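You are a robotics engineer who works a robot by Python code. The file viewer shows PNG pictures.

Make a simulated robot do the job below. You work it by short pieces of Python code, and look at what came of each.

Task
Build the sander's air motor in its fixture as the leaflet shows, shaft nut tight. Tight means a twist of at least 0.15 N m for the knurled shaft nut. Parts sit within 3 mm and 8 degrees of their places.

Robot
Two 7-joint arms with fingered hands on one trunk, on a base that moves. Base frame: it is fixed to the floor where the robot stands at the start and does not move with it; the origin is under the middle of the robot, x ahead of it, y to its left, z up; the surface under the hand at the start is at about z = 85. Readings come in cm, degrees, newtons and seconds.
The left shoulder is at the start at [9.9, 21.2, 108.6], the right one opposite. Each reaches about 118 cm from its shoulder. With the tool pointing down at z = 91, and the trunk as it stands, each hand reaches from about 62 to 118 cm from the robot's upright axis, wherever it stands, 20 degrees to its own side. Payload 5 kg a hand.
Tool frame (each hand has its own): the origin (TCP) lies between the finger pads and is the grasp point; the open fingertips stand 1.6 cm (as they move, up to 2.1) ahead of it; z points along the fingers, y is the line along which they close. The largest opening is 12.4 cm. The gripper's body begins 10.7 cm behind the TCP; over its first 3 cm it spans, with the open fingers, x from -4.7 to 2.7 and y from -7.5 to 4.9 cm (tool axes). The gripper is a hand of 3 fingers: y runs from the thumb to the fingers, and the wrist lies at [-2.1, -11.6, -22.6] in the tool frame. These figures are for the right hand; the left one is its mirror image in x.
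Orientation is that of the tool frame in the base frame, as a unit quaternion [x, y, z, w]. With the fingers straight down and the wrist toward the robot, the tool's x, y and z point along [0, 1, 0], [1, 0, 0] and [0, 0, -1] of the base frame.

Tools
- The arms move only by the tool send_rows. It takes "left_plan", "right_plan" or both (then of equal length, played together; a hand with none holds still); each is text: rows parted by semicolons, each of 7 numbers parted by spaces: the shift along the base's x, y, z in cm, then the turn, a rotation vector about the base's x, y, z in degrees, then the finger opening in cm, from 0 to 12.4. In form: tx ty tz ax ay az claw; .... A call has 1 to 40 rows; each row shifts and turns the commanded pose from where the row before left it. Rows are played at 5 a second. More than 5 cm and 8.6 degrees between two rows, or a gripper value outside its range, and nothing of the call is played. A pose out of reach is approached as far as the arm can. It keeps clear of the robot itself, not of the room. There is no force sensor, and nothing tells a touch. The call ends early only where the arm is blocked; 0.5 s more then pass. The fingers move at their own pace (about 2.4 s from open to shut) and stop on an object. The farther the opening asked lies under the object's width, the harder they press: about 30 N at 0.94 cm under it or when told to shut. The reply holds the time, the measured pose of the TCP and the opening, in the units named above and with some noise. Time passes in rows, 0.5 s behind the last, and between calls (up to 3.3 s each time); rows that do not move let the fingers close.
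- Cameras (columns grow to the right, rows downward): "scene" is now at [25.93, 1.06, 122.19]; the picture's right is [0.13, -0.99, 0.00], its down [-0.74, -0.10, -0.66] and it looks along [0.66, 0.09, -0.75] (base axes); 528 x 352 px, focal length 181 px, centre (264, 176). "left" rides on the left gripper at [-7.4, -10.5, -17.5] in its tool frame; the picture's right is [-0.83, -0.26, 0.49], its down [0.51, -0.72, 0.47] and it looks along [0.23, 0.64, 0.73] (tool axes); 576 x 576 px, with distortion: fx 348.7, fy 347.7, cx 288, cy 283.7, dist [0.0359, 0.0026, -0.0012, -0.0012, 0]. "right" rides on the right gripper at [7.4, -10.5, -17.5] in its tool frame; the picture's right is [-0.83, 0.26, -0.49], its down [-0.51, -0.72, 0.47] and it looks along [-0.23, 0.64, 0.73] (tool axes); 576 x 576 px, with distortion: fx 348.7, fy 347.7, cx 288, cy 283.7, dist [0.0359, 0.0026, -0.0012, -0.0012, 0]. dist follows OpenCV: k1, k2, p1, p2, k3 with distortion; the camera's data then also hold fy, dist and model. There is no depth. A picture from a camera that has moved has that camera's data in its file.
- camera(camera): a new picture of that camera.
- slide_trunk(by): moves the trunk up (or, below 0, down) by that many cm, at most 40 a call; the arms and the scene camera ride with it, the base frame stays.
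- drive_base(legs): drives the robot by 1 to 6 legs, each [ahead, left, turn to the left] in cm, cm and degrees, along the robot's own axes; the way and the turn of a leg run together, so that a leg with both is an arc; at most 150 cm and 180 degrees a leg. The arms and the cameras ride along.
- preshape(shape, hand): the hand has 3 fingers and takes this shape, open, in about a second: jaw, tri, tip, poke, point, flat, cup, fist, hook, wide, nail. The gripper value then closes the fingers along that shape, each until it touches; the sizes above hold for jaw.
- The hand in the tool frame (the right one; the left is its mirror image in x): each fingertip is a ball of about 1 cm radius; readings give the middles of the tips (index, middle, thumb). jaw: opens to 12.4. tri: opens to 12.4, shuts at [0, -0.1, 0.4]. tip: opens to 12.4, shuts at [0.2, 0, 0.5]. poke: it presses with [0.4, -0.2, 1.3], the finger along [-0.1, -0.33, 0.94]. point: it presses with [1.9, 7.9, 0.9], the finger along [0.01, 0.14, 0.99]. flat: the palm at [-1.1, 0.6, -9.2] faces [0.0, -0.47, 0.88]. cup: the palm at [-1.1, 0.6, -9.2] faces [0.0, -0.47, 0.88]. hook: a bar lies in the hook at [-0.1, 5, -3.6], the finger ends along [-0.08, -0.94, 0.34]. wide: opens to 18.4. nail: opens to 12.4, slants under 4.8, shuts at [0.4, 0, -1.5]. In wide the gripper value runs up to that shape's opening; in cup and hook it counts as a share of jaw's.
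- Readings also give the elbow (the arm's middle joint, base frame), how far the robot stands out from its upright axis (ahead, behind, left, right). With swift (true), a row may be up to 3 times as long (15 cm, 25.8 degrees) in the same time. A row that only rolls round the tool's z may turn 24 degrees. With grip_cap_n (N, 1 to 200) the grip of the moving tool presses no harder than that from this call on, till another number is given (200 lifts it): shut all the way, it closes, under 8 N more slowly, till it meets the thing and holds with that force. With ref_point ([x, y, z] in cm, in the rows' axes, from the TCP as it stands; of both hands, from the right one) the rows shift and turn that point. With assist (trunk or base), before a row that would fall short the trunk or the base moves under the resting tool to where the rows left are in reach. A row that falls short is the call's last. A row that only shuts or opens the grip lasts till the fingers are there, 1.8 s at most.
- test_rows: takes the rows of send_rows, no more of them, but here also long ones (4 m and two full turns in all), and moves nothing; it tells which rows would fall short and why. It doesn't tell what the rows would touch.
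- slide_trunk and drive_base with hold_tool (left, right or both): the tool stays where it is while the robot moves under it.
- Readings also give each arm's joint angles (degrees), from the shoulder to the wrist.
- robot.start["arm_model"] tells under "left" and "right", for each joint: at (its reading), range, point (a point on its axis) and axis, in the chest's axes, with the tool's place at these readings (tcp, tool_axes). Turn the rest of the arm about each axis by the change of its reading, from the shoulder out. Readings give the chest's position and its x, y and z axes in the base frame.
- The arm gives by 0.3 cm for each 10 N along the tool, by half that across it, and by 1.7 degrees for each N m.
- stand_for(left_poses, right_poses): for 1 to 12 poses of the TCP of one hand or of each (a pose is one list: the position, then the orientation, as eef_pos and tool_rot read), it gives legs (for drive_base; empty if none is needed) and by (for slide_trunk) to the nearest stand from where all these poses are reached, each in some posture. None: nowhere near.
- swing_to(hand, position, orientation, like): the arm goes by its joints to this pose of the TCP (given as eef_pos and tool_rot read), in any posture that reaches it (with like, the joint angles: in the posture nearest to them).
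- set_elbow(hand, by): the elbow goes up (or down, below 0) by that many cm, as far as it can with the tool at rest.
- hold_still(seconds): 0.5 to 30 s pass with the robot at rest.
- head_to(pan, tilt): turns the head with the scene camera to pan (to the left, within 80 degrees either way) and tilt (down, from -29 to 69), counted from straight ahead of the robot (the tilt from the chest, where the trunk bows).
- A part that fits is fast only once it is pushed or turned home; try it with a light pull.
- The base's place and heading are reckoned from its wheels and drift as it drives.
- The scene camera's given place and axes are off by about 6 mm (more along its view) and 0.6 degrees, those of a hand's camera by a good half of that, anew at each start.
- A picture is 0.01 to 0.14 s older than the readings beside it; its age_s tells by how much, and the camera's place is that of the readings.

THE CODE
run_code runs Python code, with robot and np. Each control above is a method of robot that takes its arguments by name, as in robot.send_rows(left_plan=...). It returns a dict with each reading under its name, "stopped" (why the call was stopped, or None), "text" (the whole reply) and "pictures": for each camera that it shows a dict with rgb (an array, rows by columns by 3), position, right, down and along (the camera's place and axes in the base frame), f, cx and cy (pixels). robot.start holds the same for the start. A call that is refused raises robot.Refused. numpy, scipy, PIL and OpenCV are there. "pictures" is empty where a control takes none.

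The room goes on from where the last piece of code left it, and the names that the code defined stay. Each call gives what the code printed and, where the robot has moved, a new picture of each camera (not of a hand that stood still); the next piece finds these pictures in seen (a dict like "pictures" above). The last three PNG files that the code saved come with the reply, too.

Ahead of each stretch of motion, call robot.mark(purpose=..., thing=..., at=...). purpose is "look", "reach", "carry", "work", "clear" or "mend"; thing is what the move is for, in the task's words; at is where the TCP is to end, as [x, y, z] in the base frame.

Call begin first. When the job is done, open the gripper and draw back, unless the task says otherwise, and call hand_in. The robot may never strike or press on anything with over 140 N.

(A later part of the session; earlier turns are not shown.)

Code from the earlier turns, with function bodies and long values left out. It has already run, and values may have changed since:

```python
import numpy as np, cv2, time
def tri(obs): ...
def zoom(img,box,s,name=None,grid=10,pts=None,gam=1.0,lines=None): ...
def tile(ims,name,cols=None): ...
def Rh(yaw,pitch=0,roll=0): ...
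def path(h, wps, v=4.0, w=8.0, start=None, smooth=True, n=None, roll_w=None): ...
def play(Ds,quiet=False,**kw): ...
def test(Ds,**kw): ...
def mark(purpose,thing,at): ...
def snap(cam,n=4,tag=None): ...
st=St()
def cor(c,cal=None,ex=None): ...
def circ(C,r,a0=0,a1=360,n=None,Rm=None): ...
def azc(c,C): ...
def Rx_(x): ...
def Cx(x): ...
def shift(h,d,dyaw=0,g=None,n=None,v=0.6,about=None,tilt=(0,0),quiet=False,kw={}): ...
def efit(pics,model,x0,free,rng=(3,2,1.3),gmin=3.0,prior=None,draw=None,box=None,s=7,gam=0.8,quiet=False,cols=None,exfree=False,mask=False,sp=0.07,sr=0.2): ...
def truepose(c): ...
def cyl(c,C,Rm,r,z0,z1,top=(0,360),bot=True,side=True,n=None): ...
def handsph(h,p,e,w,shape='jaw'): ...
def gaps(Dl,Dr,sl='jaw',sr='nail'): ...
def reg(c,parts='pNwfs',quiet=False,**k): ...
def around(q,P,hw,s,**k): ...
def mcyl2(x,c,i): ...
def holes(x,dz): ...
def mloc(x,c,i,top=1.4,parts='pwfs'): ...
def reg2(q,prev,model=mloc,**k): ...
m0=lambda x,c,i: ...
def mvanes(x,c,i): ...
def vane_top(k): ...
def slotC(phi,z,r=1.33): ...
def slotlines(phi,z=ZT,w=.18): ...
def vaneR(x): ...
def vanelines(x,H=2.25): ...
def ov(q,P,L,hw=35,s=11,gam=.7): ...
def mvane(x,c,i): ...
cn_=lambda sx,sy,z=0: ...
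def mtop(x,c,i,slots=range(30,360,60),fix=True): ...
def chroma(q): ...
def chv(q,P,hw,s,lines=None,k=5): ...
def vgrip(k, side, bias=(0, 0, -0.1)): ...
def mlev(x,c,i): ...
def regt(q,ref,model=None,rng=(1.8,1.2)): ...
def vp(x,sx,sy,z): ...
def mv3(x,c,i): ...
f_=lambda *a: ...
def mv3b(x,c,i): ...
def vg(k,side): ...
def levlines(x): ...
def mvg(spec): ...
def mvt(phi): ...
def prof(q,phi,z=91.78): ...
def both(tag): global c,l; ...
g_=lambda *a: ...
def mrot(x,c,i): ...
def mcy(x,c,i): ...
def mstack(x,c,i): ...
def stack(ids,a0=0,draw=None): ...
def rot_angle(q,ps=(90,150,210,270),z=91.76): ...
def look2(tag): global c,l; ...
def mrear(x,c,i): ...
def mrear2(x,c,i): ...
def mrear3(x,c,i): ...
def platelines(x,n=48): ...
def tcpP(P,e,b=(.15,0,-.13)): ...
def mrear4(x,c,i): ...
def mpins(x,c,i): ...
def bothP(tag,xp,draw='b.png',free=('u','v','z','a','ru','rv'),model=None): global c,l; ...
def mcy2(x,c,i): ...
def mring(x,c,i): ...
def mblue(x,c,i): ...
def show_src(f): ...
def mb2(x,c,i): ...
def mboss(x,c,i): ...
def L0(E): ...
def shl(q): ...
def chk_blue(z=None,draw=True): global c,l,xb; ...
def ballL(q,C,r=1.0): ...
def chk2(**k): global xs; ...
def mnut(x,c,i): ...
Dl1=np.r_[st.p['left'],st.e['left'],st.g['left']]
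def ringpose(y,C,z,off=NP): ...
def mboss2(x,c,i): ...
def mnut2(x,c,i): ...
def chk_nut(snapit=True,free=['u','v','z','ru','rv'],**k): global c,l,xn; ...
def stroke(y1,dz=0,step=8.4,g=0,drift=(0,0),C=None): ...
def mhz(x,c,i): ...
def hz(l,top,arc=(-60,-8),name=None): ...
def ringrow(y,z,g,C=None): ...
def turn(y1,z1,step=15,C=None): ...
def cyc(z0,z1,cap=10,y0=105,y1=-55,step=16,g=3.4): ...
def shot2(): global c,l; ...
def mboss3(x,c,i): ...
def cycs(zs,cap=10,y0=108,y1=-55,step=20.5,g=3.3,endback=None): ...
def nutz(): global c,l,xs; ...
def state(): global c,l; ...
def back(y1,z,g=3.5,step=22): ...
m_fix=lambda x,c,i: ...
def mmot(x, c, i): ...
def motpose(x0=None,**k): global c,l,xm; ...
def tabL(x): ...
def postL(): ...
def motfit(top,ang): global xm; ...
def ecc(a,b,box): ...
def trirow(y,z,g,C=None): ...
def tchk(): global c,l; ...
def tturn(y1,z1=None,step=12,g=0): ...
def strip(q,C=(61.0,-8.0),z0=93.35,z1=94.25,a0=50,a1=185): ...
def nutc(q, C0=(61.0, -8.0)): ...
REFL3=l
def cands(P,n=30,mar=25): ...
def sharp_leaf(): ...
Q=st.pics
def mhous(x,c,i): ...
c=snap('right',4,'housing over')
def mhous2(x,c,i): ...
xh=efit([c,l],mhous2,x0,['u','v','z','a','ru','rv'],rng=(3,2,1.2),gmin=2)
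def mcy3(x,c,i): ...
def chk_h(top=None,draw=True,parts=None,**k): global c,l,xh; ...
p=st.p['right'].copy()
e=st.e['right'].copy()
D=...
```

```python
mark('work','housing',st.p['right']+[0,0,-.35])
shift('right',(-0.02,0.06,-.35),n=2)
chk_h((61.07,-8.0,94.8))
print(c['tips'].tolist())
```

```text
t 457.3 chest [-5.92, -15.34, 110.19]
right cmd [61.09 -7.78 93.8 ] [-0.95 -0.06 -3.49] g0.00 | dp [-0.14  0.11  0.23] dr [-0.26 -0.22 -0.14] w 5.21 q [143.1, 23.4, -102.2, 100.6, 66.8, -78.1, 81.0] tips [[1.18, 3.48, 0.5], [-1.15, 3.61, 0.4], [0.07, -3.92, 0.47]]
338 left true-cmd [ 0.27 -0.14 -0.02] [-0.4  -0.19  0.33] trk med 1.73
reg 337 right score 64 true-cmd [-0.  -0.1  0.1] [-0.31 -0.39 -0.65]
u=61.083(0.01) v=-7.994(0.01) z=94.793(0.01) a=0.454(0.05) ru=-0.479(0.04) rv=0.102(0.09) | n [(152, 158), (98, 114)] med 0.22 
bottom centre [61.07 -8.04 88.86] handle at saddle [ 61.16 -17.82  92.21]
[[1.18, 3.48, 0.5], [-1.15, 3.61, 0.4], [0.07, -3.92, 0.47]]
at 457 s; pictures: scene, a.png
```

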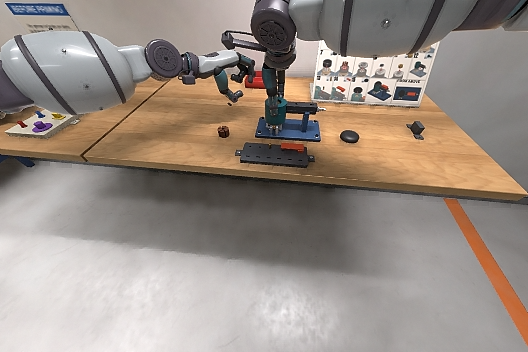

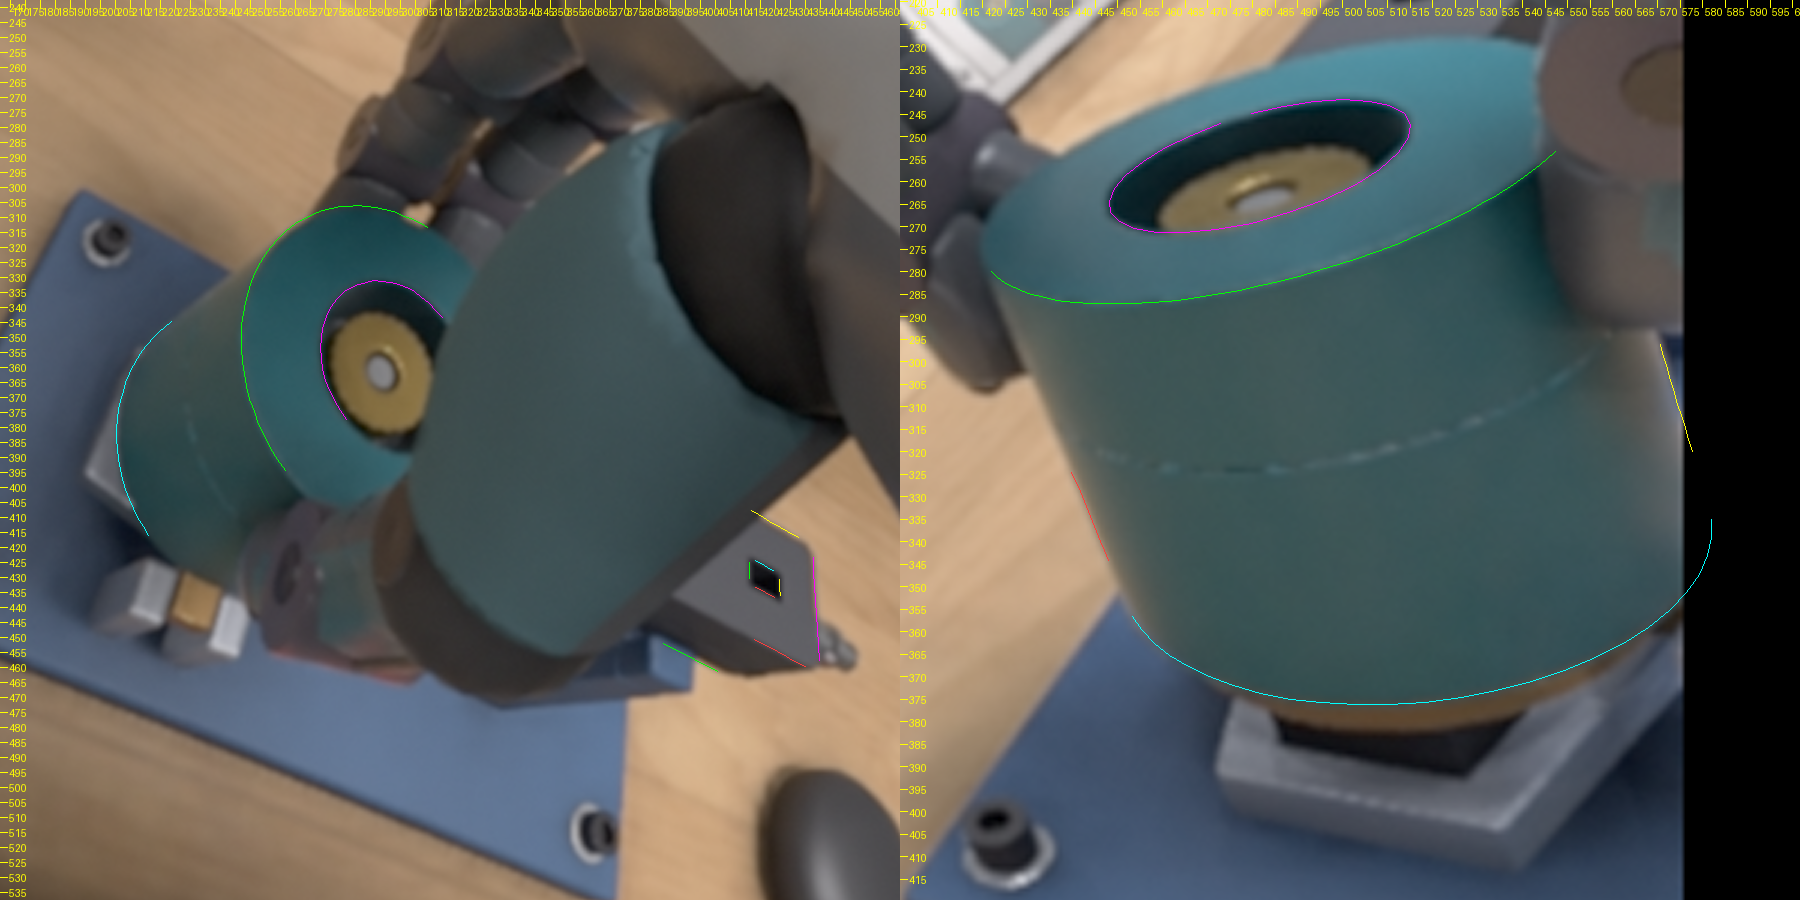

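```python
for q in Q[40:216]:
    if 'tips' in q and any(k in str(q['tag']) for k in ('grip','lift','pick','shut','held','low')):
        t=np.array(q['tips']);print(q['id'],q['cam'],q['tag'],np.round(q['cp'],2).tolist(),np.round(q['ce'],1).tolist(),np.round(t[[0,2]],2).tolist())
for k in cands((49.73,-7.47,87),14): print(k)
```

```text
40 right brass gripped [59.34, -20.86, 100.16] [32.3, -30.6, -4.5] [[0.37, 2.82, -1.43], [0.36, -2.91, -1.69]]
53 right pin1 grip [49.93, -1.58, 86.64] [50.0, 0.0, 0.0] [[0.79, 0.85, -1.53], [0.24, -1.16, -1.71]]
54 right pin1 lifted [49.93, -1.58, 89.84] [50.0, 0.0, 0.0] [[0.79, 0.85, -1.53], [0.24, -1.16, -1.71]]
78 right pin2 grip [49.71, -4.49, 88.8] [45.0, -6.0, -12.0] [[0.25, 0.96, 0.6], [0.11, -1.25, 0.28]]
79 right pin2 lifted [49.71, -4.49, 91.4] [45.0, -6.0, -12.0] [[0.28, 0.87, 0.57], [0.04, -1.04, 0.4]]
92 left rotor lifted [75.23, 18.14, 90.74] [-15.0, 0.0, 0.0] [[-0.89, 1.69, 0.47], [-0.03, -2.68, 0.37]]
103 right cyl lifted [55.77, -56.76, 91.5] [-35.0, 0.0, 0.0] [[1.35, 3.35, 0.54], [0.03, -3.62, 0.43]]
117 right vane2 grip [45.33, -7.42, 87.92] [-4.0, -6.0, -12.0] [[0.39, 0.7, 0.54], [0.01, -1.5, 0.38]]
129 right vane3 grip [45.36, -10.8, 87.57] [-10.5, -6.0, -12.0] [[0.39, 0.86, 0.54], [-0.07, -0.97, 0.33]]
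142 right vane4 grip [45.32, -13.43, 87.47] [-11.0, -6.0, -12.0] [[0.24, 0.8, 0.46], [-0.12, -1.16, 0.39]]
144 right vane4 lifted [45.24, -13.33, 89.47] [-11.0, -6.0, -12.0] [[0.39, 0.8, 0.41], [-0.09, -1.06, 0.31]]
155 right vane5 grip [45.4, -16.69, 88.05] [-11.0, -6.0, -12.0] [[0.41, 0.6, 0.55], [0.05, -1.48, 0.46]]
165 left vane1 grip [45.22, -4.52, 88.05] [11.0, -2.5, 9.0] [[-0.4, 0.49, 0.37], [-0.01, -1.5, 0.44]]
167 left vane1 grip2 [45.5, -4.43, 87.93] [11.0, -2.5, 9.0] [[-0.37, 0.79, 0.47], [-0.08, -1.17, 0.41]]
168 left vane1 lifted [45.5, -4.43, 89.43] [11.0, -2.5, 9.0] [[-0.29, 0.81, 0.48], [0.0, -1.15, 0.29]]
198 left rear grip [65.46, 13.71, 84.81] [98.0, 0.0, 0.0] [[-0.36, 3.06, -1.41], [-0.18, -2.86, -1.68]]
199 right rear grip [68.42, -18.55, 94.65] [39.7, -34.4, 8.9] [[0.3, 1.61, 0.51], [0.04, -1.6, 0.39]]
200 left rear grip b [65.46, 13.71, 84.81] [98.0, 0.0, 0.0] [[-0.36, 3.06, -1.41], [-0.18, -2.86, -1.68]]
201 right rear grip b [68.42, -18.55, 94.65] [39.7, -34.4, 8.9] [[0.3, 1.61, 0.51], [0.04, -1.6, 0.39]]
204 left rear grip2 [65.52, 13.73, 85.05] [98.0, 0.0, 0.0] [[-0.5, 1.92, -1.53], [-0.3, -2.68, -1.53]]
205 right rear grip2 [68.42, -18.55, 94.65] [39.7, -34.4, 8.9] [[0.3, 1.61, 0.51], [0.04, -1.6, 0.39]]
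206 left rear lifted [65.52, 13.73, 86.45] [98.0, 0.0, 0.0] [[-0.47, 2.02, -1.44], [-0.38, -2.53, -1.61]]
207 right rear lifted [68.42, -18.55, 94.65] [39.7, -34.4, 8.9] [[0.3, 1.61, 0.51], [0.04, -1.6, 0.39]]
212 left rear low [60.99, -8.03, 92.91] [-83.8, -0.5, -14.1] [[-0.47, 2.02, -1.44], [-0.29, -2.48, -1.56]]
213 right rear low [68.42, -18.55, 94.65] [39.7, -34.4, 8.9] [[0.3, 1.61, 0.51], [0.04, -1.6, 0.39]]
(20.2, 36, 'right', [62.0, 371.0], -73, 77, True)
(21.0, 82, 'right', [94.0, 464.0], 174, 71, True)
(21.1, 153, 'right', [161.0, 242.0], 165, 48, True)
(21.2, 155, 'right', [162.0, 241.0], 165, 47, True)
(21.7, 178, 'left', [363.0, 265.0], -154, 47, True)
(22.0, 140, 'right', [206.0, 269.0], 154, 46, True)
(22.0, 174, 'left', [498.0, 462.0], 163, 75, True)
(22.0, 176, 'left', [498.0, 463.0], 163, 75, True)
(22.1, 80, 'right', [86.0, 464.0], 179, 73, True)
(22.1, 86, 'right', [106.0, 350.0], -152, 64, True)
(22.1, 112, 'right', [76.0, 493.0], -171, 86, True)
(22.2, 142, 'right', [212.0, 269.0], 153, 45, True)
(22.3, 50, 'left', [495.0, 455.0], -12, 86, True)
(22.3, 150, 'right', [58.0, 450.0], -166, 75, True)
at 457 s; pictures: none, as the robot has not moved
```

```python
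P=(49.73,-7.47,86.9)
tile([around(Q[i],P,25,12,gam=.7) for i in (153,178,140,86,36,276)],'a.png',cols=3)
P=(49.76,-15.5,86.9)
cl=cands(P,60)
print([(k[1],k[0],k[4],k[5]) for k in cl])
```

```text
[(252, 17.5, -160, 60), (251, 17.8, -161, 60), (249, 19.4, -161, 63), (253, 20.1, -160, 64), (178, 20.9, 173, 50), (164, 21.0, -172, 48), (162, 21.1, -171, 47), (166, 21.2, -175, 52), (167, 21.2, -175, 52), (165, 21.3, -175, 51), (63, 21.5, -62, 71), (61, 22.0, -61, 70), (86, 22.0, 158, 65), (88, 22.1, 163, 65), (168, 22.2, -175, 54), (66, 22.3, -60, 71), (59, 23.3, -52, 75), (57, 23.4, -52, 75), (50, 23.7, 80, 71), (174, 24.1, 120, 62), (176, 24.1, 120, 62), (48, 24.5, 81, 72), (172, 24.7, 121, 63), (170, 25.2, 118, 66), (17, 26.6, -27, 61), (73, 26.7, 82, 46), (46, 26.8, 79, 72), (71, 27.0, 82, 47), (270, 27.2, -21, 61), (15, 27.6, -27, 62), (69, 27.8, 82, 48), (13, 27.9, -28, 64), (98, 28.8, 85, 54), (44, 29.0, 97, 70), (42, 29.1, 97, 70), (96, 29.4, 86, 55), (75, 29.9, 82, 52), (214, 30.6, 67, 51), (100, 30.8, 85, 57), (212, 31.1, 67, 52), (295, 31.1, 57, 50), (293, 31.6, 59, 48), (268, 31.8, 68, 47), (272, 31.8, 67, 48), (94, 31.9, 84, 58), (291, 32.2, 60, 47), (208, 32.3, 69, 55), (210, 32.6, 67, 54), (280, 32.6, 61, 46), (274, 32.7, 61, 47), (278, 32.7, 61, 46), (276, 32.8, 60, 46), (286, 32.8, 61, 47), (288, 32.9, 61, 46), (39, 35.8, 37, 38), (27, 39.8, -104, 23), (29, 39.8, -104, 23), (26, 40.0, -104, 23), (22, 40.4, -105, 26), (21, 41.0, -105, 28)]
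at 457 s; pictures: a.png
```

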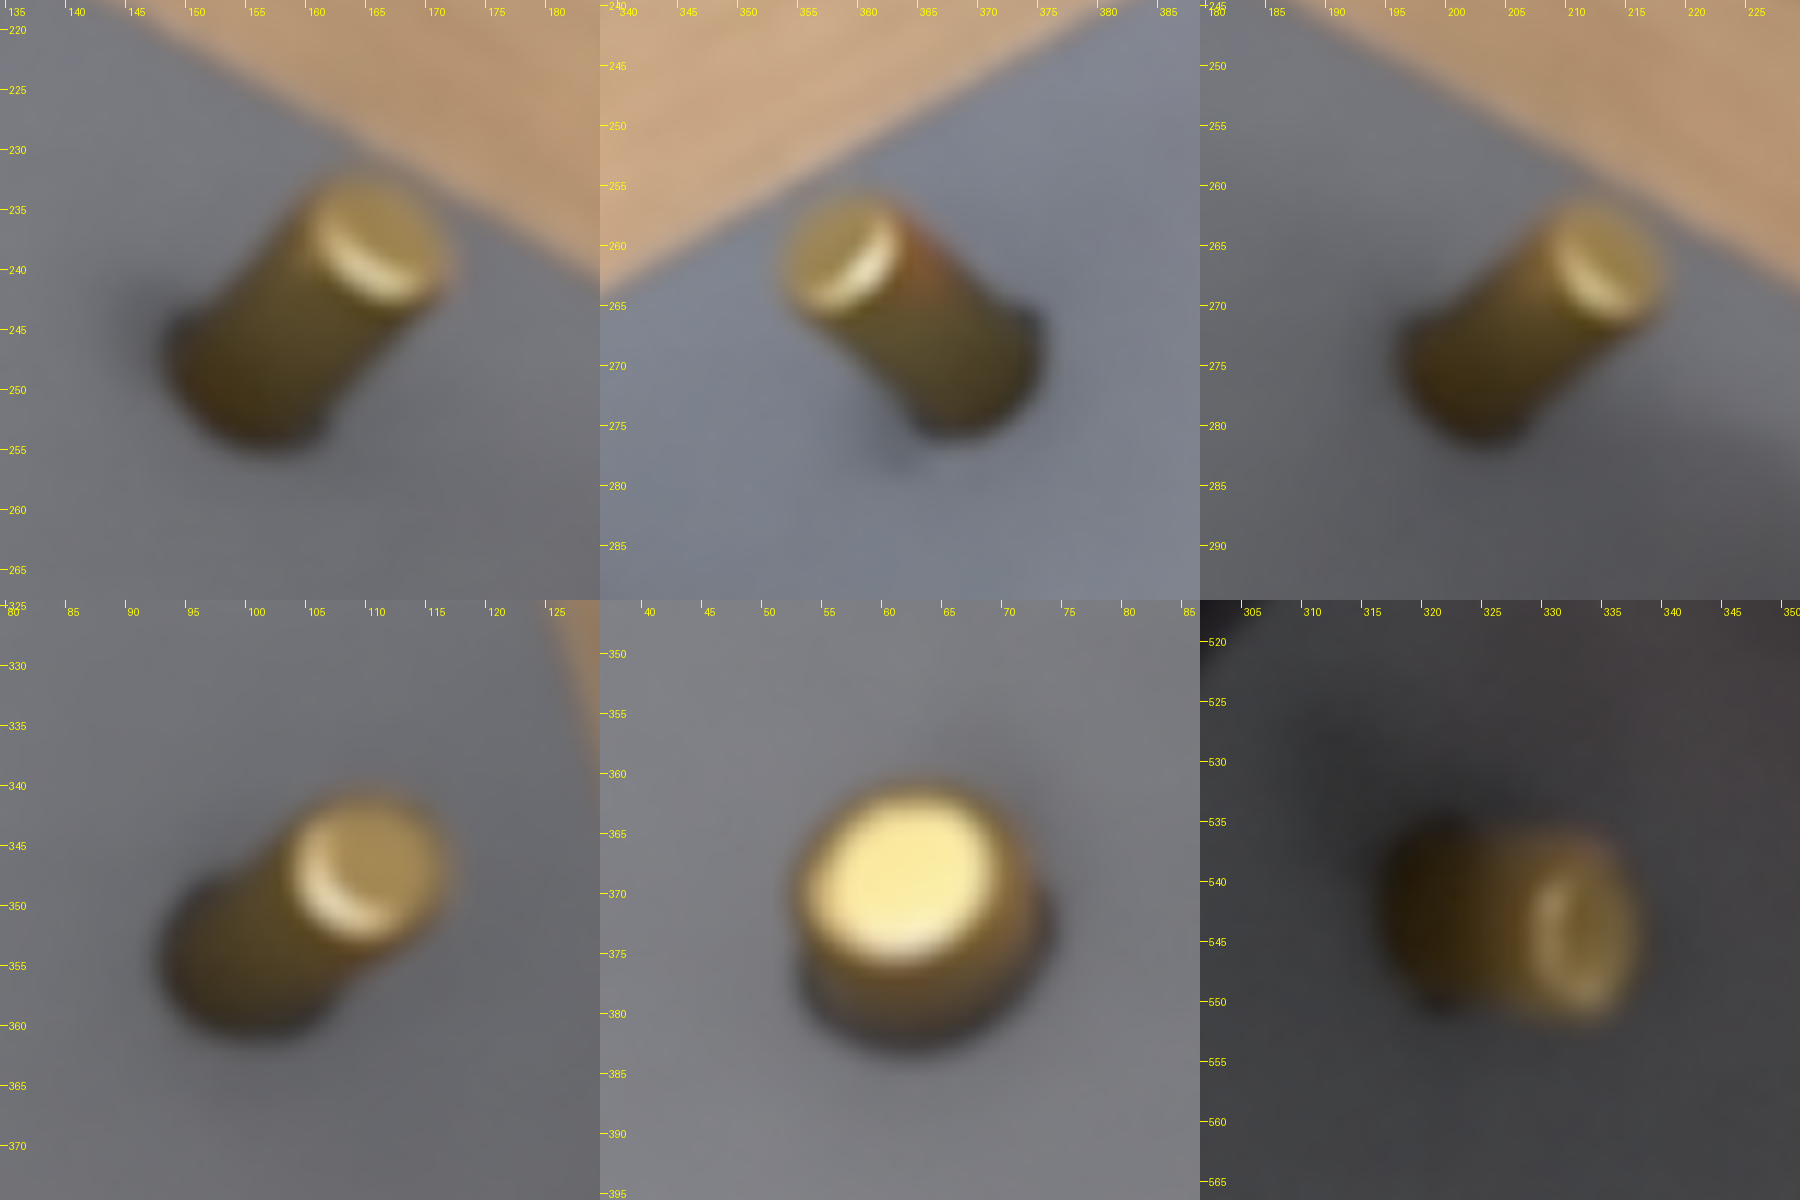

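```python
def mstem(x,c,i):
    C=Cx(x);Rm=Rx_(x);az=x['az'][i];n=Rm[:,2]
    E=cyl(c,C,Rm,x['r'],x.get('s0',-.9),-.2,top=None,bot=None,side=True)
    E+=[circ(C-n*.06,x['r']-.02,az+100,az+260,10,Rm)]
    if x.get('tray',1): E+=[circ(np.array([x['hu'],x['hv'],86.17]),x['rh'],az-85,az+85,12)]
    return E
ids=[153,178,140,86]
x0=dict(u=49.73,v=-7.47,z=87.47,r=.35,a=0,ru=0,rv=0,hu=49.73,hv=-7.47,rh=.42,az=[azc(cor(Q[i]),(49.73,-7.47,87)) for i in ids])
XS=efit([Q[i] for i in ids],mstem,x0,['u','v','z','r','hu','hv','rh','ru','rv'],rng=(2.5,1.5,1.0),gmin=2,draw='b.png',s=8,cols=4)
P=(49.76,-15.2,86.9)
tile([around(Q[i],P,w,300/w,gam=.7) for i,w in ((251,75),(178,70),(63,70),(73,60),(27,45),(17,60))],'a.png',cols=3)
```

```text
u=49.598(0.02) v=-7.507(0.01) z=87.671(0.02) r=0.358(0.01) hu=49.760(0.01) hv=-7.486(0.01) rh=0.414(0.01) ru=1.074(1.48) rv=-8.494(2.50) | n [(26, 26), (26, 26), (20, 26), (26, 26)] med 0.18
at 457 s; pictures: a.png
```

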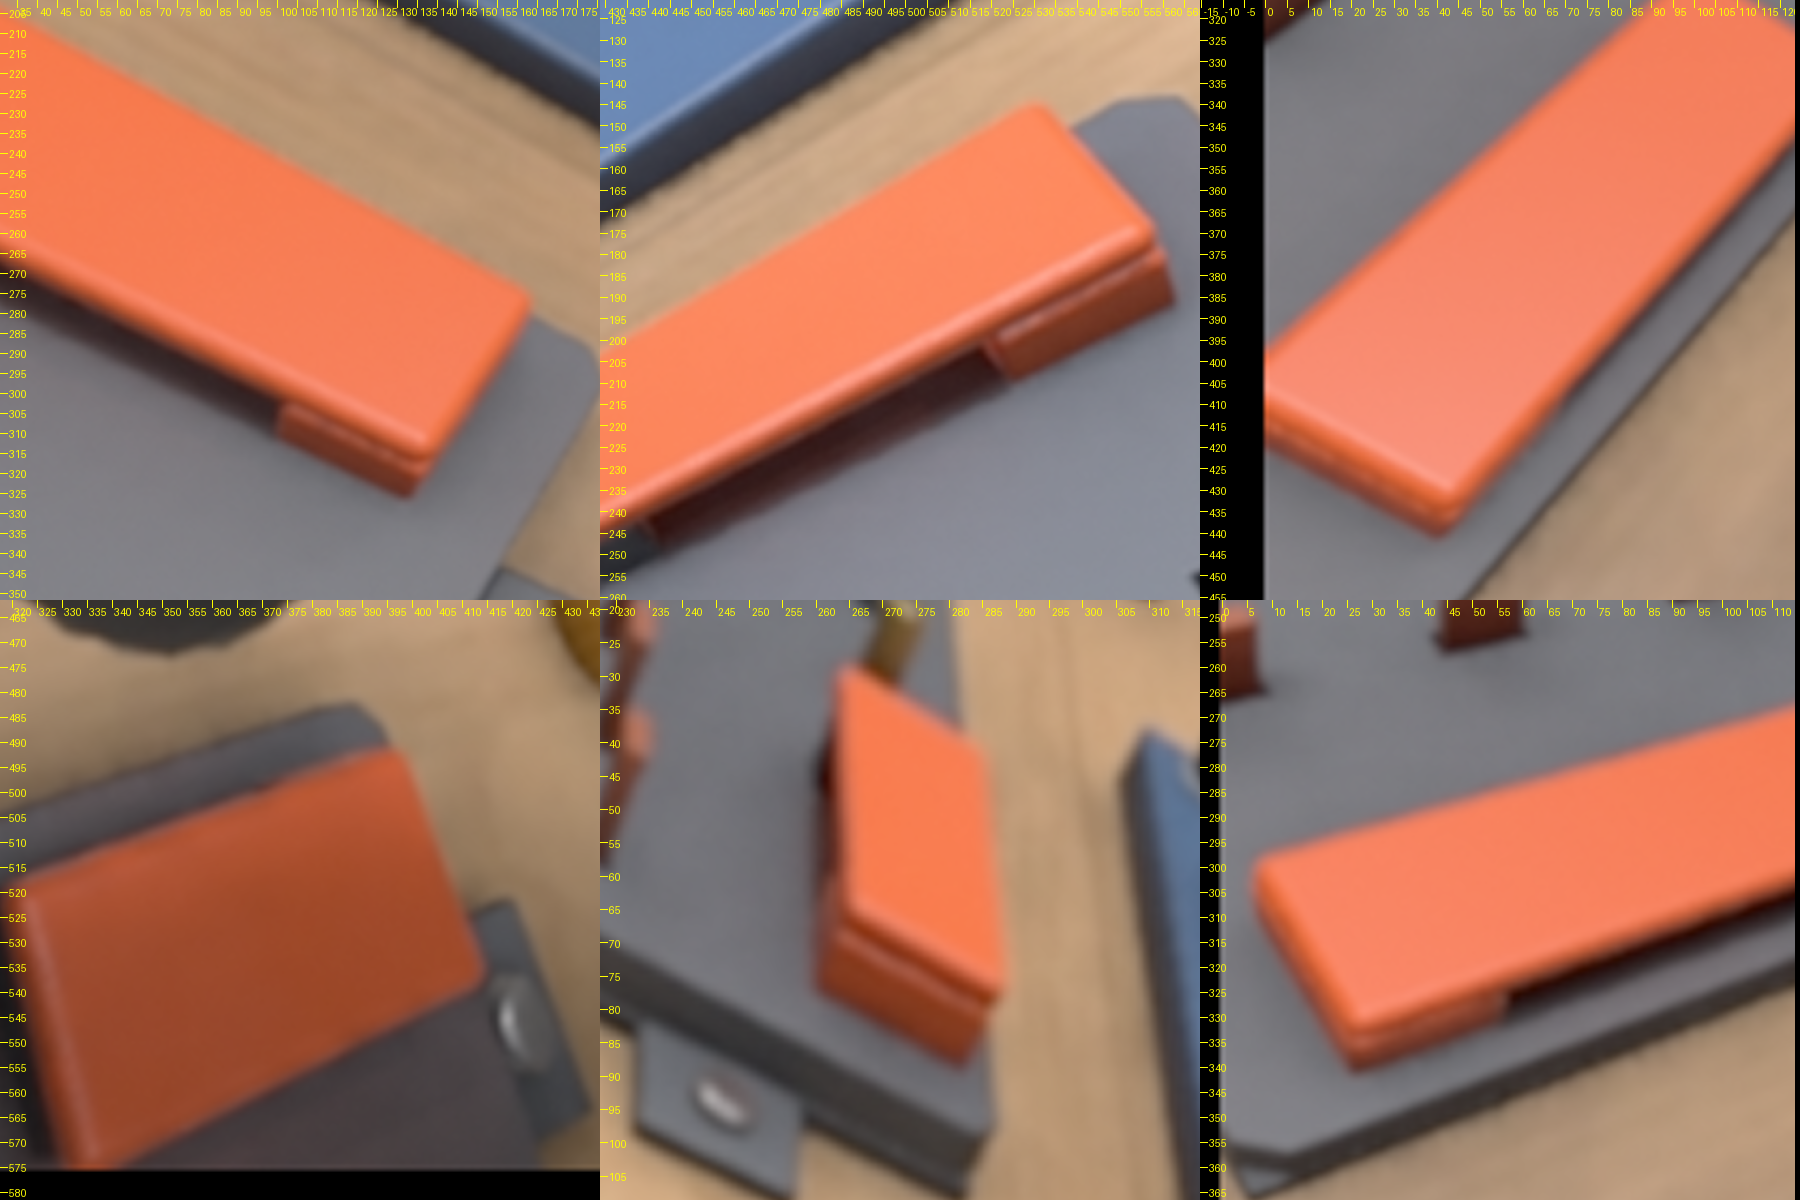

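```python
for i in list(range(52,64))+list(range(77,86)): print(i,Q[i]['cam'],Q[i]['tag'],np.round(Q[i].get('cp',0),2),np.round(Q[i].get('ce',0),1))
tile([zoom(Q[53],(230,310,340,420),4,gam=.7),zoom(Q[54],(230,310,340,420),4,gam=.7),around(Q[56],(59,-7.9,92),55,4,gam=.7),zoom(Q[57],(230,310,340,420),4,gam=.7),
      zoom(Q[78],(230,310,340,420),4,gam=.7),zoom(Q[79],(230,310,340,420),4,gam=.7),around(Q[81],(63,-7.9,92),55,4,gam=.7),zoom(Q[144],(230,310,340,420),4,gam=.7)],'a.png',cols=4)
```

```text
52 left obs pins [67.14 -0.15 96.15] [-58.1 -34.3   5.9]
53 right pin1 grip [49.93 -1.58 86.64] [50.  0.  0.]
54 right pin1 lifted [49.93 -1.58 89.84] [50.  0.  0.]
55 right pinA v1 [56.97 -7.4  92.1 ] [52.  0.  0.]
56 left pinA v1 [67.14 -0.15 96.15] [-58.1 -34.3   5.9]
57 right pinA v2 [59.42 -9.23 91.7 ] [97.  0.  0.]
58 left pinA v2 [67.14 -0.15 96.15] [-58.1 -34.3   5.9]
59 right None [59.42 -9.23 91.7 ] [97.  0.  0.]
60 left None [67.14 -0.15 96.15] [-58.1 -34.3   5.9]
61 right pinA v3 [59.33 -9.05 90.94] [97.  -6.1 -0.1]
62 left pinA v3 [67.14 -0.15 96.15] [-58.1 -34.3   5.9]
63 right pinA in [59.36 -9.05 89.79] [97.  -6.1 -0.1]
77 right pin2 hover [49.73 -4.57 91.78] [ 45.  -6. -12.]
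78 right pin2 grip [49.71 -4.49 88.8 ] [ 45.  -6. -12.]
79 right pin2 lifted [49.71 -4.49 91.4 ] [ 45.  -6. -12.]
80 right pinB v1 [59.1  -6.58 93.53] [ 45.  -6. -12.]
81 left pinB v1 [67.14 -0.15 96.15] [-58.1 -34.3   5.9]
82 right pinB in [59.08 -6.39 92.47] [ 45.1  -5.7 -13.4]
83 left pinB in [67.14 -0.15 96.15] [-58.1 -34.3   5.9]
84 right pinB free [59.08 -6.44 94.67] [ 45.1  -5.7 -13.4]
85 left pinB free [67.14 -0.15 96.15] [-58.1 -34.3   5.9]
at 457 s; pictures: a.png
```

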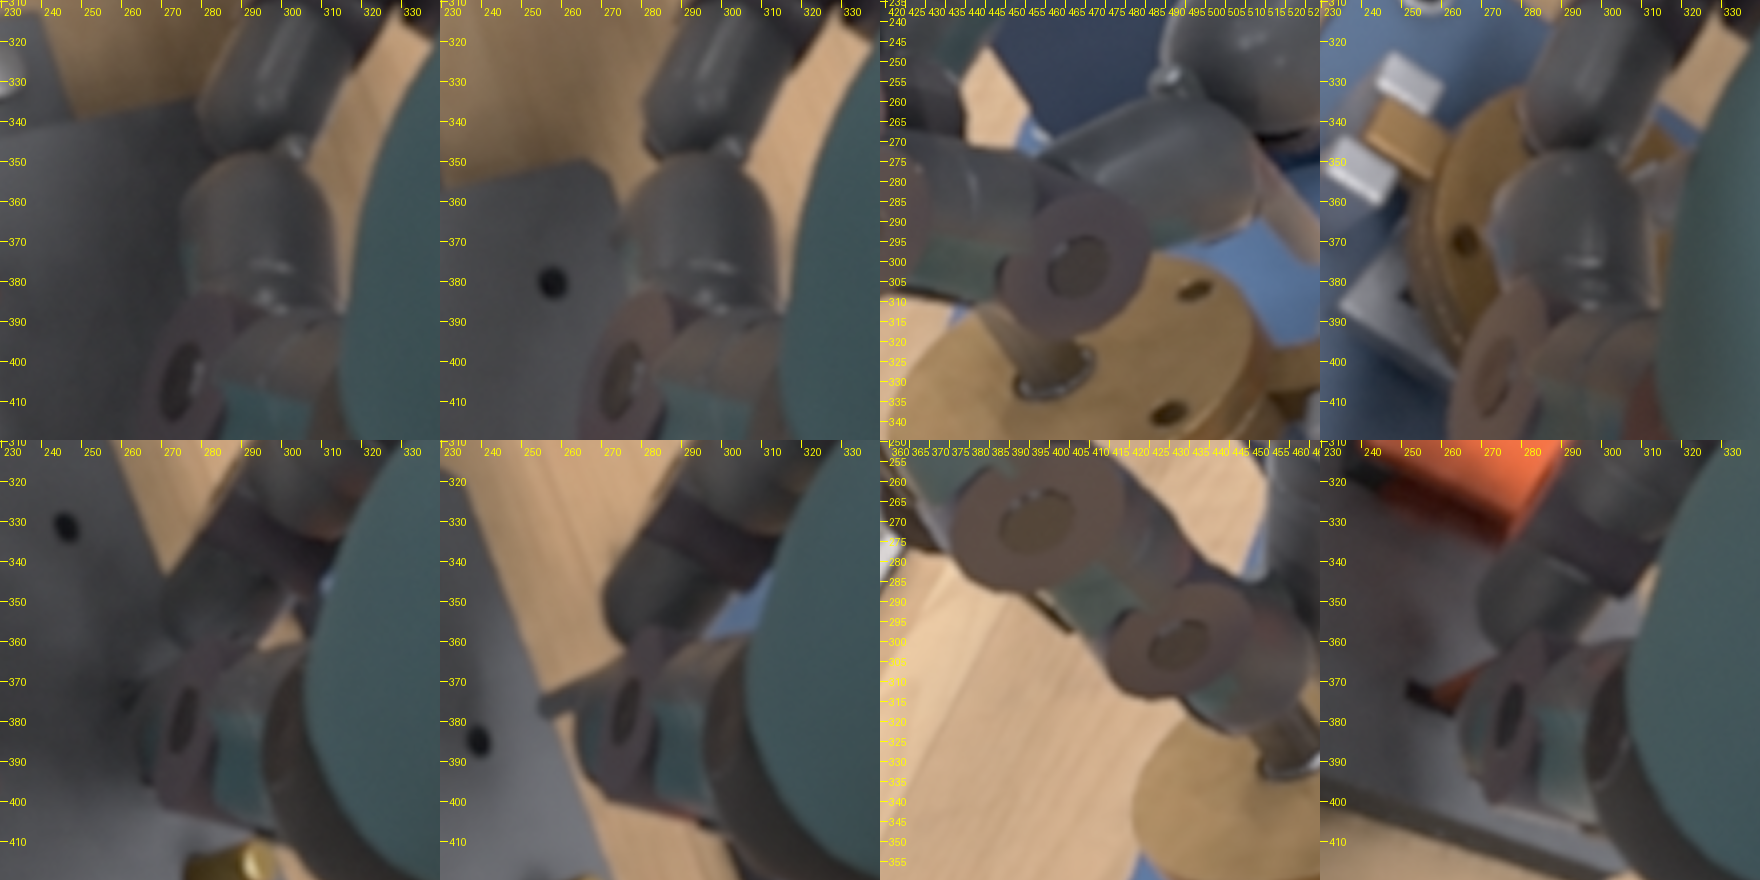

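```python
p=st.p['right'].copy();e=st.e['right'].copy()
mark('clear','housing',p+[0,0,4.4])
D=np.array([np.r_[p,e,0],np.r_[p+[0,0,.3],e,0],np.r_[p+[0,0,.3],e,8.6],np.r_[p+[0,0,1.2],e,8.6],np.r_[p+[0,0,2.9],e,8.6],np.r_[p+[0,0,4.4],e,8.6]])
D[1,6]=6.5
play({'right':D})
c=snap('right',4,'housing free');l=snap('left',4,'housing free');regt(l,REFL3,m_fix);reg(c,'pNwft')
x0=dict(xh);x0['az']=[azc(cor(q),Cx(x0)) for q in (c,l)]
x0['parts']=[dict(t=(-180,15),i=(-180,180),b=(-80,15),h=(10.8,12.2),e=1,q=1),dict(t=(-180,180),i=(-180,180),b=(-80,60),h=(5,12),o=1,e=1)]
tile([ov(c,Cx(x0)+[0,-3,-2],L0(mhous2(x0,cor(c),0)),hw=150,s=3),ov(l,Cx(x0)+[0,-2,-1],L0(mhous2(x0,cor(l),1)),hw=100,s=4.5)],'a.png')
r=robot.preshape(shape='nail',hand='right');st.rd=r;st.g['right']=12.4
```

```text
t 459.7 chest [-5.92, -15.41, 110.72]
right cmd [61.09 -7.78 98.2 ] [-0.95 -0.06 -3.49] g8.60 | dp [ 0.01 -0.13 -0.11] dr [-0.14  0.   -0.15] w 8.58 q [144.4, 23.6, -100.0, 99.6, 69.4, -79.8, 78.5] tips [[1.3, 5.17, 0.47], [-1.26, 5.28, 0.45], [0.05, -5.39, 0.42]]
340 left true-cmd [ 0.24 -0.03 -0.04] [-0.08 -0.25 -0.06] trk med 4.59
reg 339 right score 70 true-cmd [-0.   -0.27 -0.29] [-0.24  0.01 -0.5 ]
at 461 s; pictures: scene, right, a.png
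```

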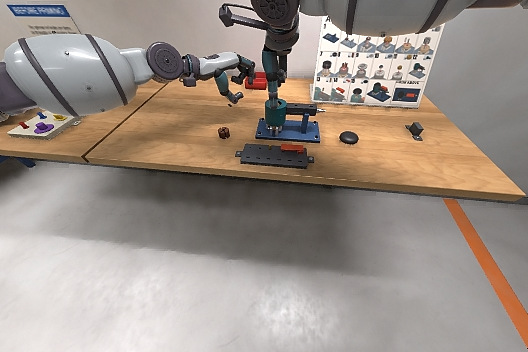

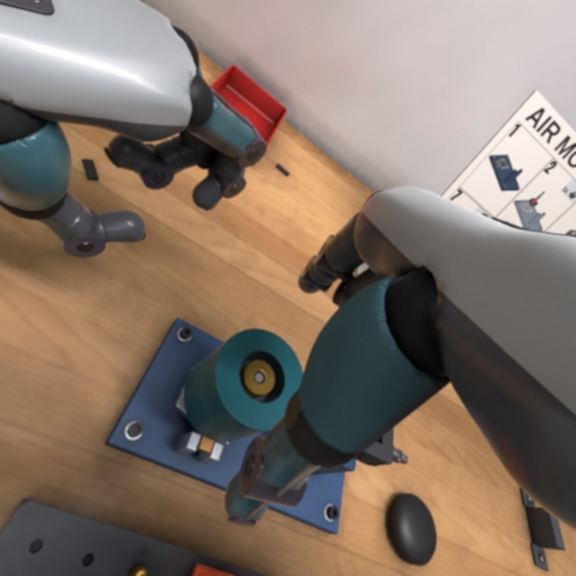

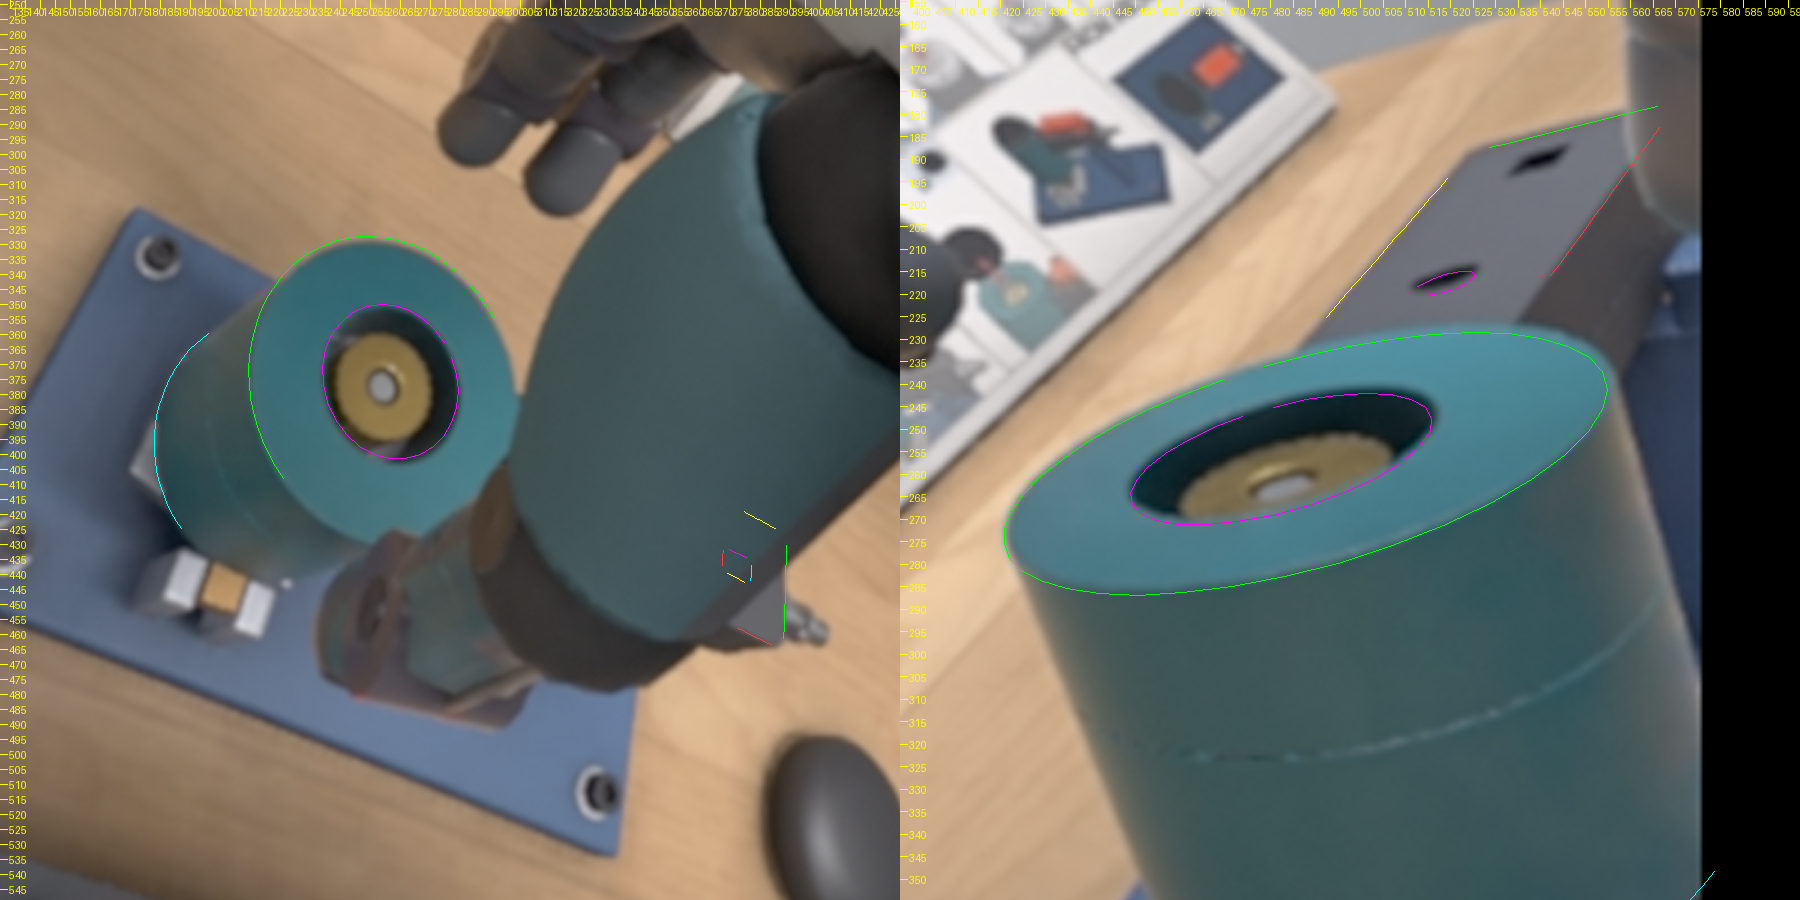

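```python
x0['parts']=[dict(t=(-180,15),i=(-180,180),b=(-80,15)),dict(t=(-180,180),i=(-180,180),h=(5,12),o=1)]
XHF=efit([c,l],mhous2,x0,['u','v','z','a','ru','rv'],rng=(2.5,1.5,1.2),gmin=2)
Rq=Rx_(XHF)
HOLE=Cx(XHF)+Rq@np.array([0,-XHF['lo'],-XHF['dt']]);SQ=Cx(XHF)+Rq@np.array([0,-XHF['lq'],-XHF['dt']]);print(HOLE,SQ)
REFH=l
print(tri([(cor(Q[153]),(165.8,237.8)),(cor(Q[178]),(358.5,260.3)),(cor(Q[140]),(213.2,266)),(cor(Q[86]),(110.5,346.5)),(cor(Q[36]),(62,368)),(cor(Q[276]),(333.5,544))]))
tile([around(Q[i],(49.73,-7.47,87),16,16,gam=.7) for i in (27,22,73,282)],'a.png',cols=4)
```

```text
u=60.994(0.01) v=-8.015(0.01) z=94.871(0.01) a=0.785(0.10) ru=-0.661(0.07) rv=0.086(0.12) | n [(90, 94), (104, 108)] med 0.22 
[ 61.08 -14.21  94.55] [ 61.14 -18.81  94.6 ]
(array([49.72, -7.49, 87.57]), [0.03, 0.01, 0.09, 0.02, 0.03, 0.08])
at 461 s; pictures: none, as the robot has not moved
```

```python
eV=np.array([25.,0,-11]);BV=np.array([.48,-.06,-1.6]);STEM=np.array([49.72,-7.49,87.57])
BIAS=np.array([0.0,-0.08,-0.2])
def tcpB(P,e,B=BV): return np.array(P)-Rh(*e)@B-BIAS
pV=tcpB([STEM[0],STEM[1],87.38],eV);print(pV,Rh(*eV)[:,2])
D=path('right',[((56,-7.8,98),(8,0,-6),2.0),((51,-7.9,95),(20,0,-10),2.0),(pV+[0,0,5],eV,2.0),(pV+[0,0,1.9],eV,2.0)],v=2.2)
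D[1:,6]=2.0
print(np.round(D,1));print(test({'right':D}))
Dg=D.copy();Dg[:,6]=np.maximum(2,12.4-np.arange(len(D))*.95)
print(gaps(np.tile(Dl1,(len(D),1)),Dg,'nail','nail'))
def hgap(D,shape='nail'):
    out=[]
    for r in D:
        S=handsph('right',r[:3],r[3:6],r[6],shape);m=99
        for Cc,rr in S:
            dz=max(0,Cc[2]-94.87,88.9-Cc[2]);dr=max(0,np.hypot(Cc[0]-61.03,Cc[1]+8)-3.4);m=min(m,np.hypot(dz,dr)-rr)
        out.append(round(float(m),1))
    return out
try: print(hgap(Dg))
except Exception as ex: print(ex,handsph('right',D[0,:3],D[0,3:6],2,'nail'))
```

```text
[50.1  -8.09 86.1 ] [ 0.08 -0.17 -0.98]
[[ 61.1  -7.8  98.2  -1.   -0.1  -3.5  12.4]
 [ 60.1  -7.8  98.2   0.7  -0.   -4.    2. ]
 [ 58.4  -7.8  98.1   3.8  -0.   -4.8   2. ]
 [ 56.3  -7.8  98.    7.5  -0.   -5.9   2. ]
 [ 54.4  -7.8  97.1  11.8   0.   -7.3   2. ]
 [ 52.6  -7.9  96.   16.1   0.   -8.7   2. ]
 [ 51.   -7.9  94.8  20.2   0.  -10.    2. ]
 [ 50.5  -8.   92.8  22.8   0.  -10.6   2. ]
 [ 50.1  -8.1  90.7  25.    0.  -11.    2. ]
 [ 50.1  -8.1  88.9  25.    0.  -11.    2. ]
 [ 50.1  -8.1  88.   25.    0.  -11.    2. ]]
every row is in reach
right fingertips at the last pose, as now bent (base frame): [[54.8, 14.5, 87.5], [49.7, 9.0, 93.4], [44.7, 4.4, 87.7]]
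[5.2, 4.9, 5.1, 6.2, 7.7, 9.4, 10.9, 10.7, 10.9, 11.4, 11.8]
too many values to unpack (expected 2) (array([[ 59.09,  -7.64,  99.79],
       [ 56.89,  -7.54, 100.89],
       [ 56.42,  -7.61, 102.9 ],
       [ 55.69,  -7.56, 105.2 ],
       [ 56.09,  -7.46, 110.2 ],
       [ 59.08,  -7.89, 112.23],
       [ 49.46,  -8.3 , 120.87],
       [ 50.72,   0.85, 115.2 ],
       [ 54.07,  -8.06, 116.25],
       [ 63.11,  -6.52,  99.62],
       [ 64.91,  -6.46, 101.12],
       [ 65.88,  -6.35, 103.12],
       [ 65.11,  -6.19, 105.61],
       [ 64.36,  -5.99, 108.61],
       [ 63.07,  -9.21,  99.79],
       [ 64.87,  -9.15, 101.29],
       [ 65.84,  -9.05, 103.28],
       [ 65.07,  -8.88, 105.78],
       [ 64.32,  -8.69, 108.77]]), array([1.1, 1.3, 1.5, 1.8, 2.5, 3.5, 5. , 3. , 3.5, 1. , 1.2, 1.2, 1.3, 1.5, 1. , 1.2, 1.2, 1.3, 1.5]))
at 461 s; pictures: scene
```

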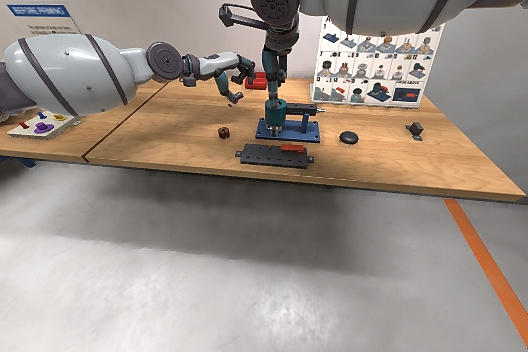

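```python
def hgap(D,shape='nail'):
    out=[]
    for r in D:
        S,RR=handsph('right',r[:3],r[3:6],r[6],shape);m=99
        for Cc,rr in zip(S,RR):
            dz=max(0,Cc[2]-94.87,88.9-Cc[2]);dr=max(0,np.hypot(Cc[0]-61.03,Cc[1]+8)-3.4);m=min(m,np.hypot(dz,dr)-rr)
        out.append(round(float(m),1))
    return out
print(hgap(Dg),hgap([np.r_[pV,eV,2.0]]))
eV=np.array([32.,0,-11]);pV=tcpB([STEM[0],STEM[1],87.38],eV)
D=path('right',[((56,-7.8,99),(8,0,-5),2.0),((50.5,-7.9,97),(24,0,-10),2.0),(pV+[-.3,0,6],eV,2.0),(pV+[0,0,1.9],eV,2.0)],v=1.9)
D[1:,6]=2.0
Dg=D.copy();Dg[:,6]=np.maximum(2,12.4-np.maximum(0,np.arange(len(D))-1)*.95)
print(len(D),hgap(Dg),hgap([np.r_[pV,eV,2.0]]))
S,RR=handsph('right',pV,eV,2.0,'nail');print(np.round(S[:3],1))
```

```text
[5.1, 4.4, 3.7, 3.5, 2.5, 1.8, 1.8, 0.9, 1.4, 1.4, 1.7] [2.0]
14 [5.1, 4.9, 4.3, 4.3, 4.3, 3.7, 3.5, 3.7, 3.1, 2.3, 2.3, 2.2, 2.3, 2.2] [2.2]
[[48.3 -8.8 87.7]
 [46.3 -9.8 88.8]
 [45.9 -9.9 90.8]]
at 461 s; pictures: none, as the robot has not moved
```

```python
mark('reach','valve stem',pV)
play({'right':D})
c=snap('right',4,'stem hover');reg(c,'pNwft')
tp,tR=truepose(c);print('B',tp+tR@BV,c['tips'].tolist())
x0=dict(XS);x0.update(u=49.72,v=-7.49,z=87.57,ru=0,rv=0,az=[azc(cor(c),STEM)])
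ov(c,STEM,L0(mstem(x0,cor(c),0)),hw=55,s=8).save('a.png')
```

```text
t 463.8 chest [-5.7, -15.27, 109.2]
right cmd [50.18 -8.04 88.  ] [ 32.   0. -11.] g2.00 | dp [-0.06 -0.18 -0.05] dr [-0.17  0.07 -0.38] w 1.91 q [141.4, 31.0, -103.1, 119.4, 60.3, -68.6, 61.8] tips [[0.56, 2.01, -1.38], [-1.33, -0.39, -5.74], [0.29, -2.0, -1.62]]
reg 341 right score 66 true-cmd [-0.03 -0.11 -0.07] [-0.39  0.1  -0.29]
B [49.69 -7.51 89.4 ] [[0.56, 2.01, -1.38], [-1.33, -0.39, -5.74], [0.29, -2.0, -1.62]]
at 464 s; pictures: scene, right, a.png
```

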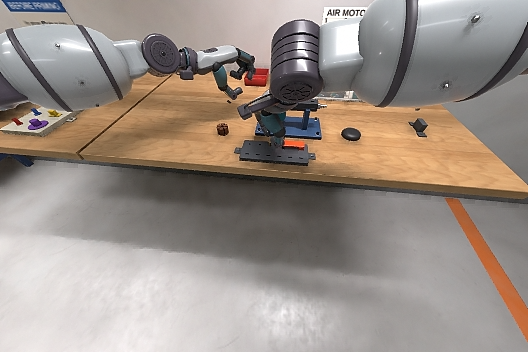

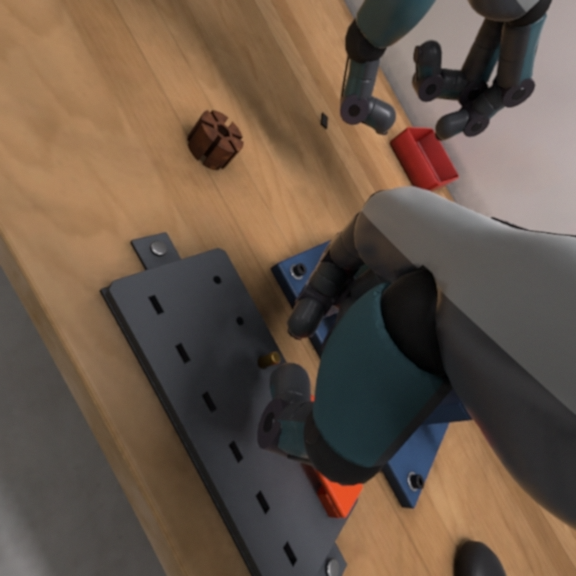

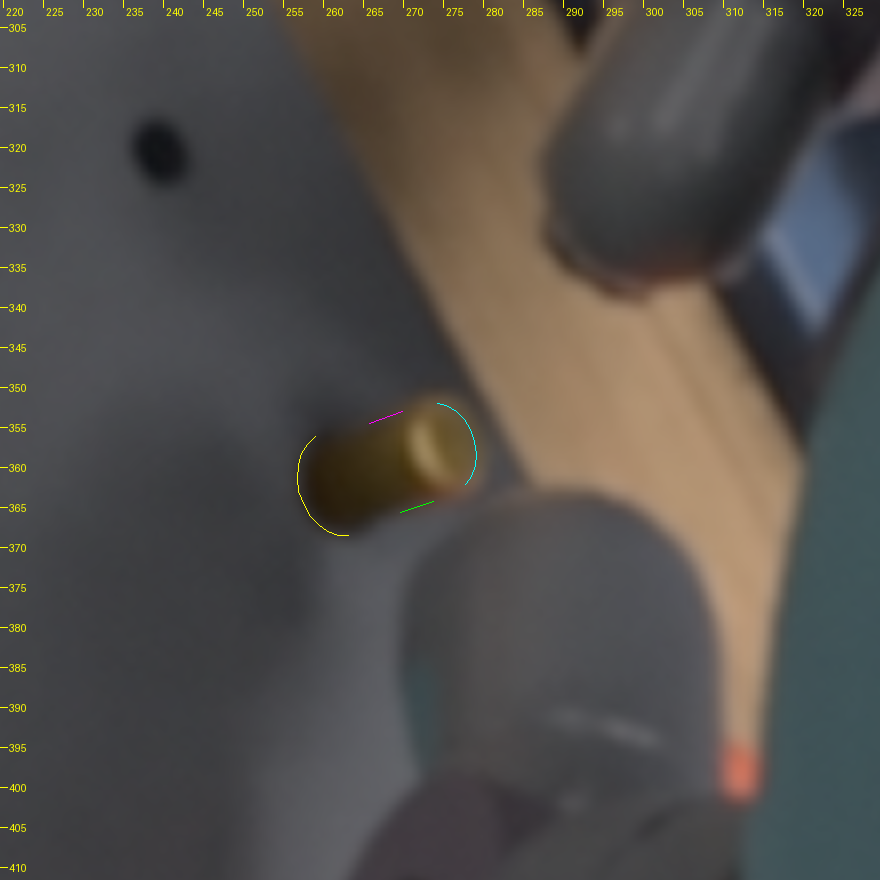

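```python
shift('right',(0.04,0.03,-2.03),n=4)
c=snap('right',4,'stem low');reg(c,'pNwft')
tp,tR=truepose(c);print('B',tp+tR@BV,c['tips'].tolist())
ov(c,STEM,L0(mstem(x0,cor(c),0)),hw=45,s=9).save('a.png')
```

```text
t 464.9 chest [-5.72, -15.28, 109.2]
right cmd [50.22 -8.01 85.97] [ 32.   0. -11.] g2.00 | dp [-0.08 -0.08 -0.07] dr [-0.08 -0.01 -0.37] w 1.94 q [139.6, 30.8, -103.7, 119.5, 57.8, -68.3, 62.7] tips [[0.52, 1.93, -1.57], [-1.33, -0.39, -5.74], [0.29, -2.0, -1.62]]
reg 342 right score 55 true-cmd [-0.07 -0.04 -0.02] [-0.34  0.09 -0.25]
B [49.69 -7.42 87.42] [[0.52, 1.93, -1.57], [-1.33, -0.39, -5.74], [0.29, -2.0, -1.62]]
at 465 s; pictures: scene, right, a.png
```

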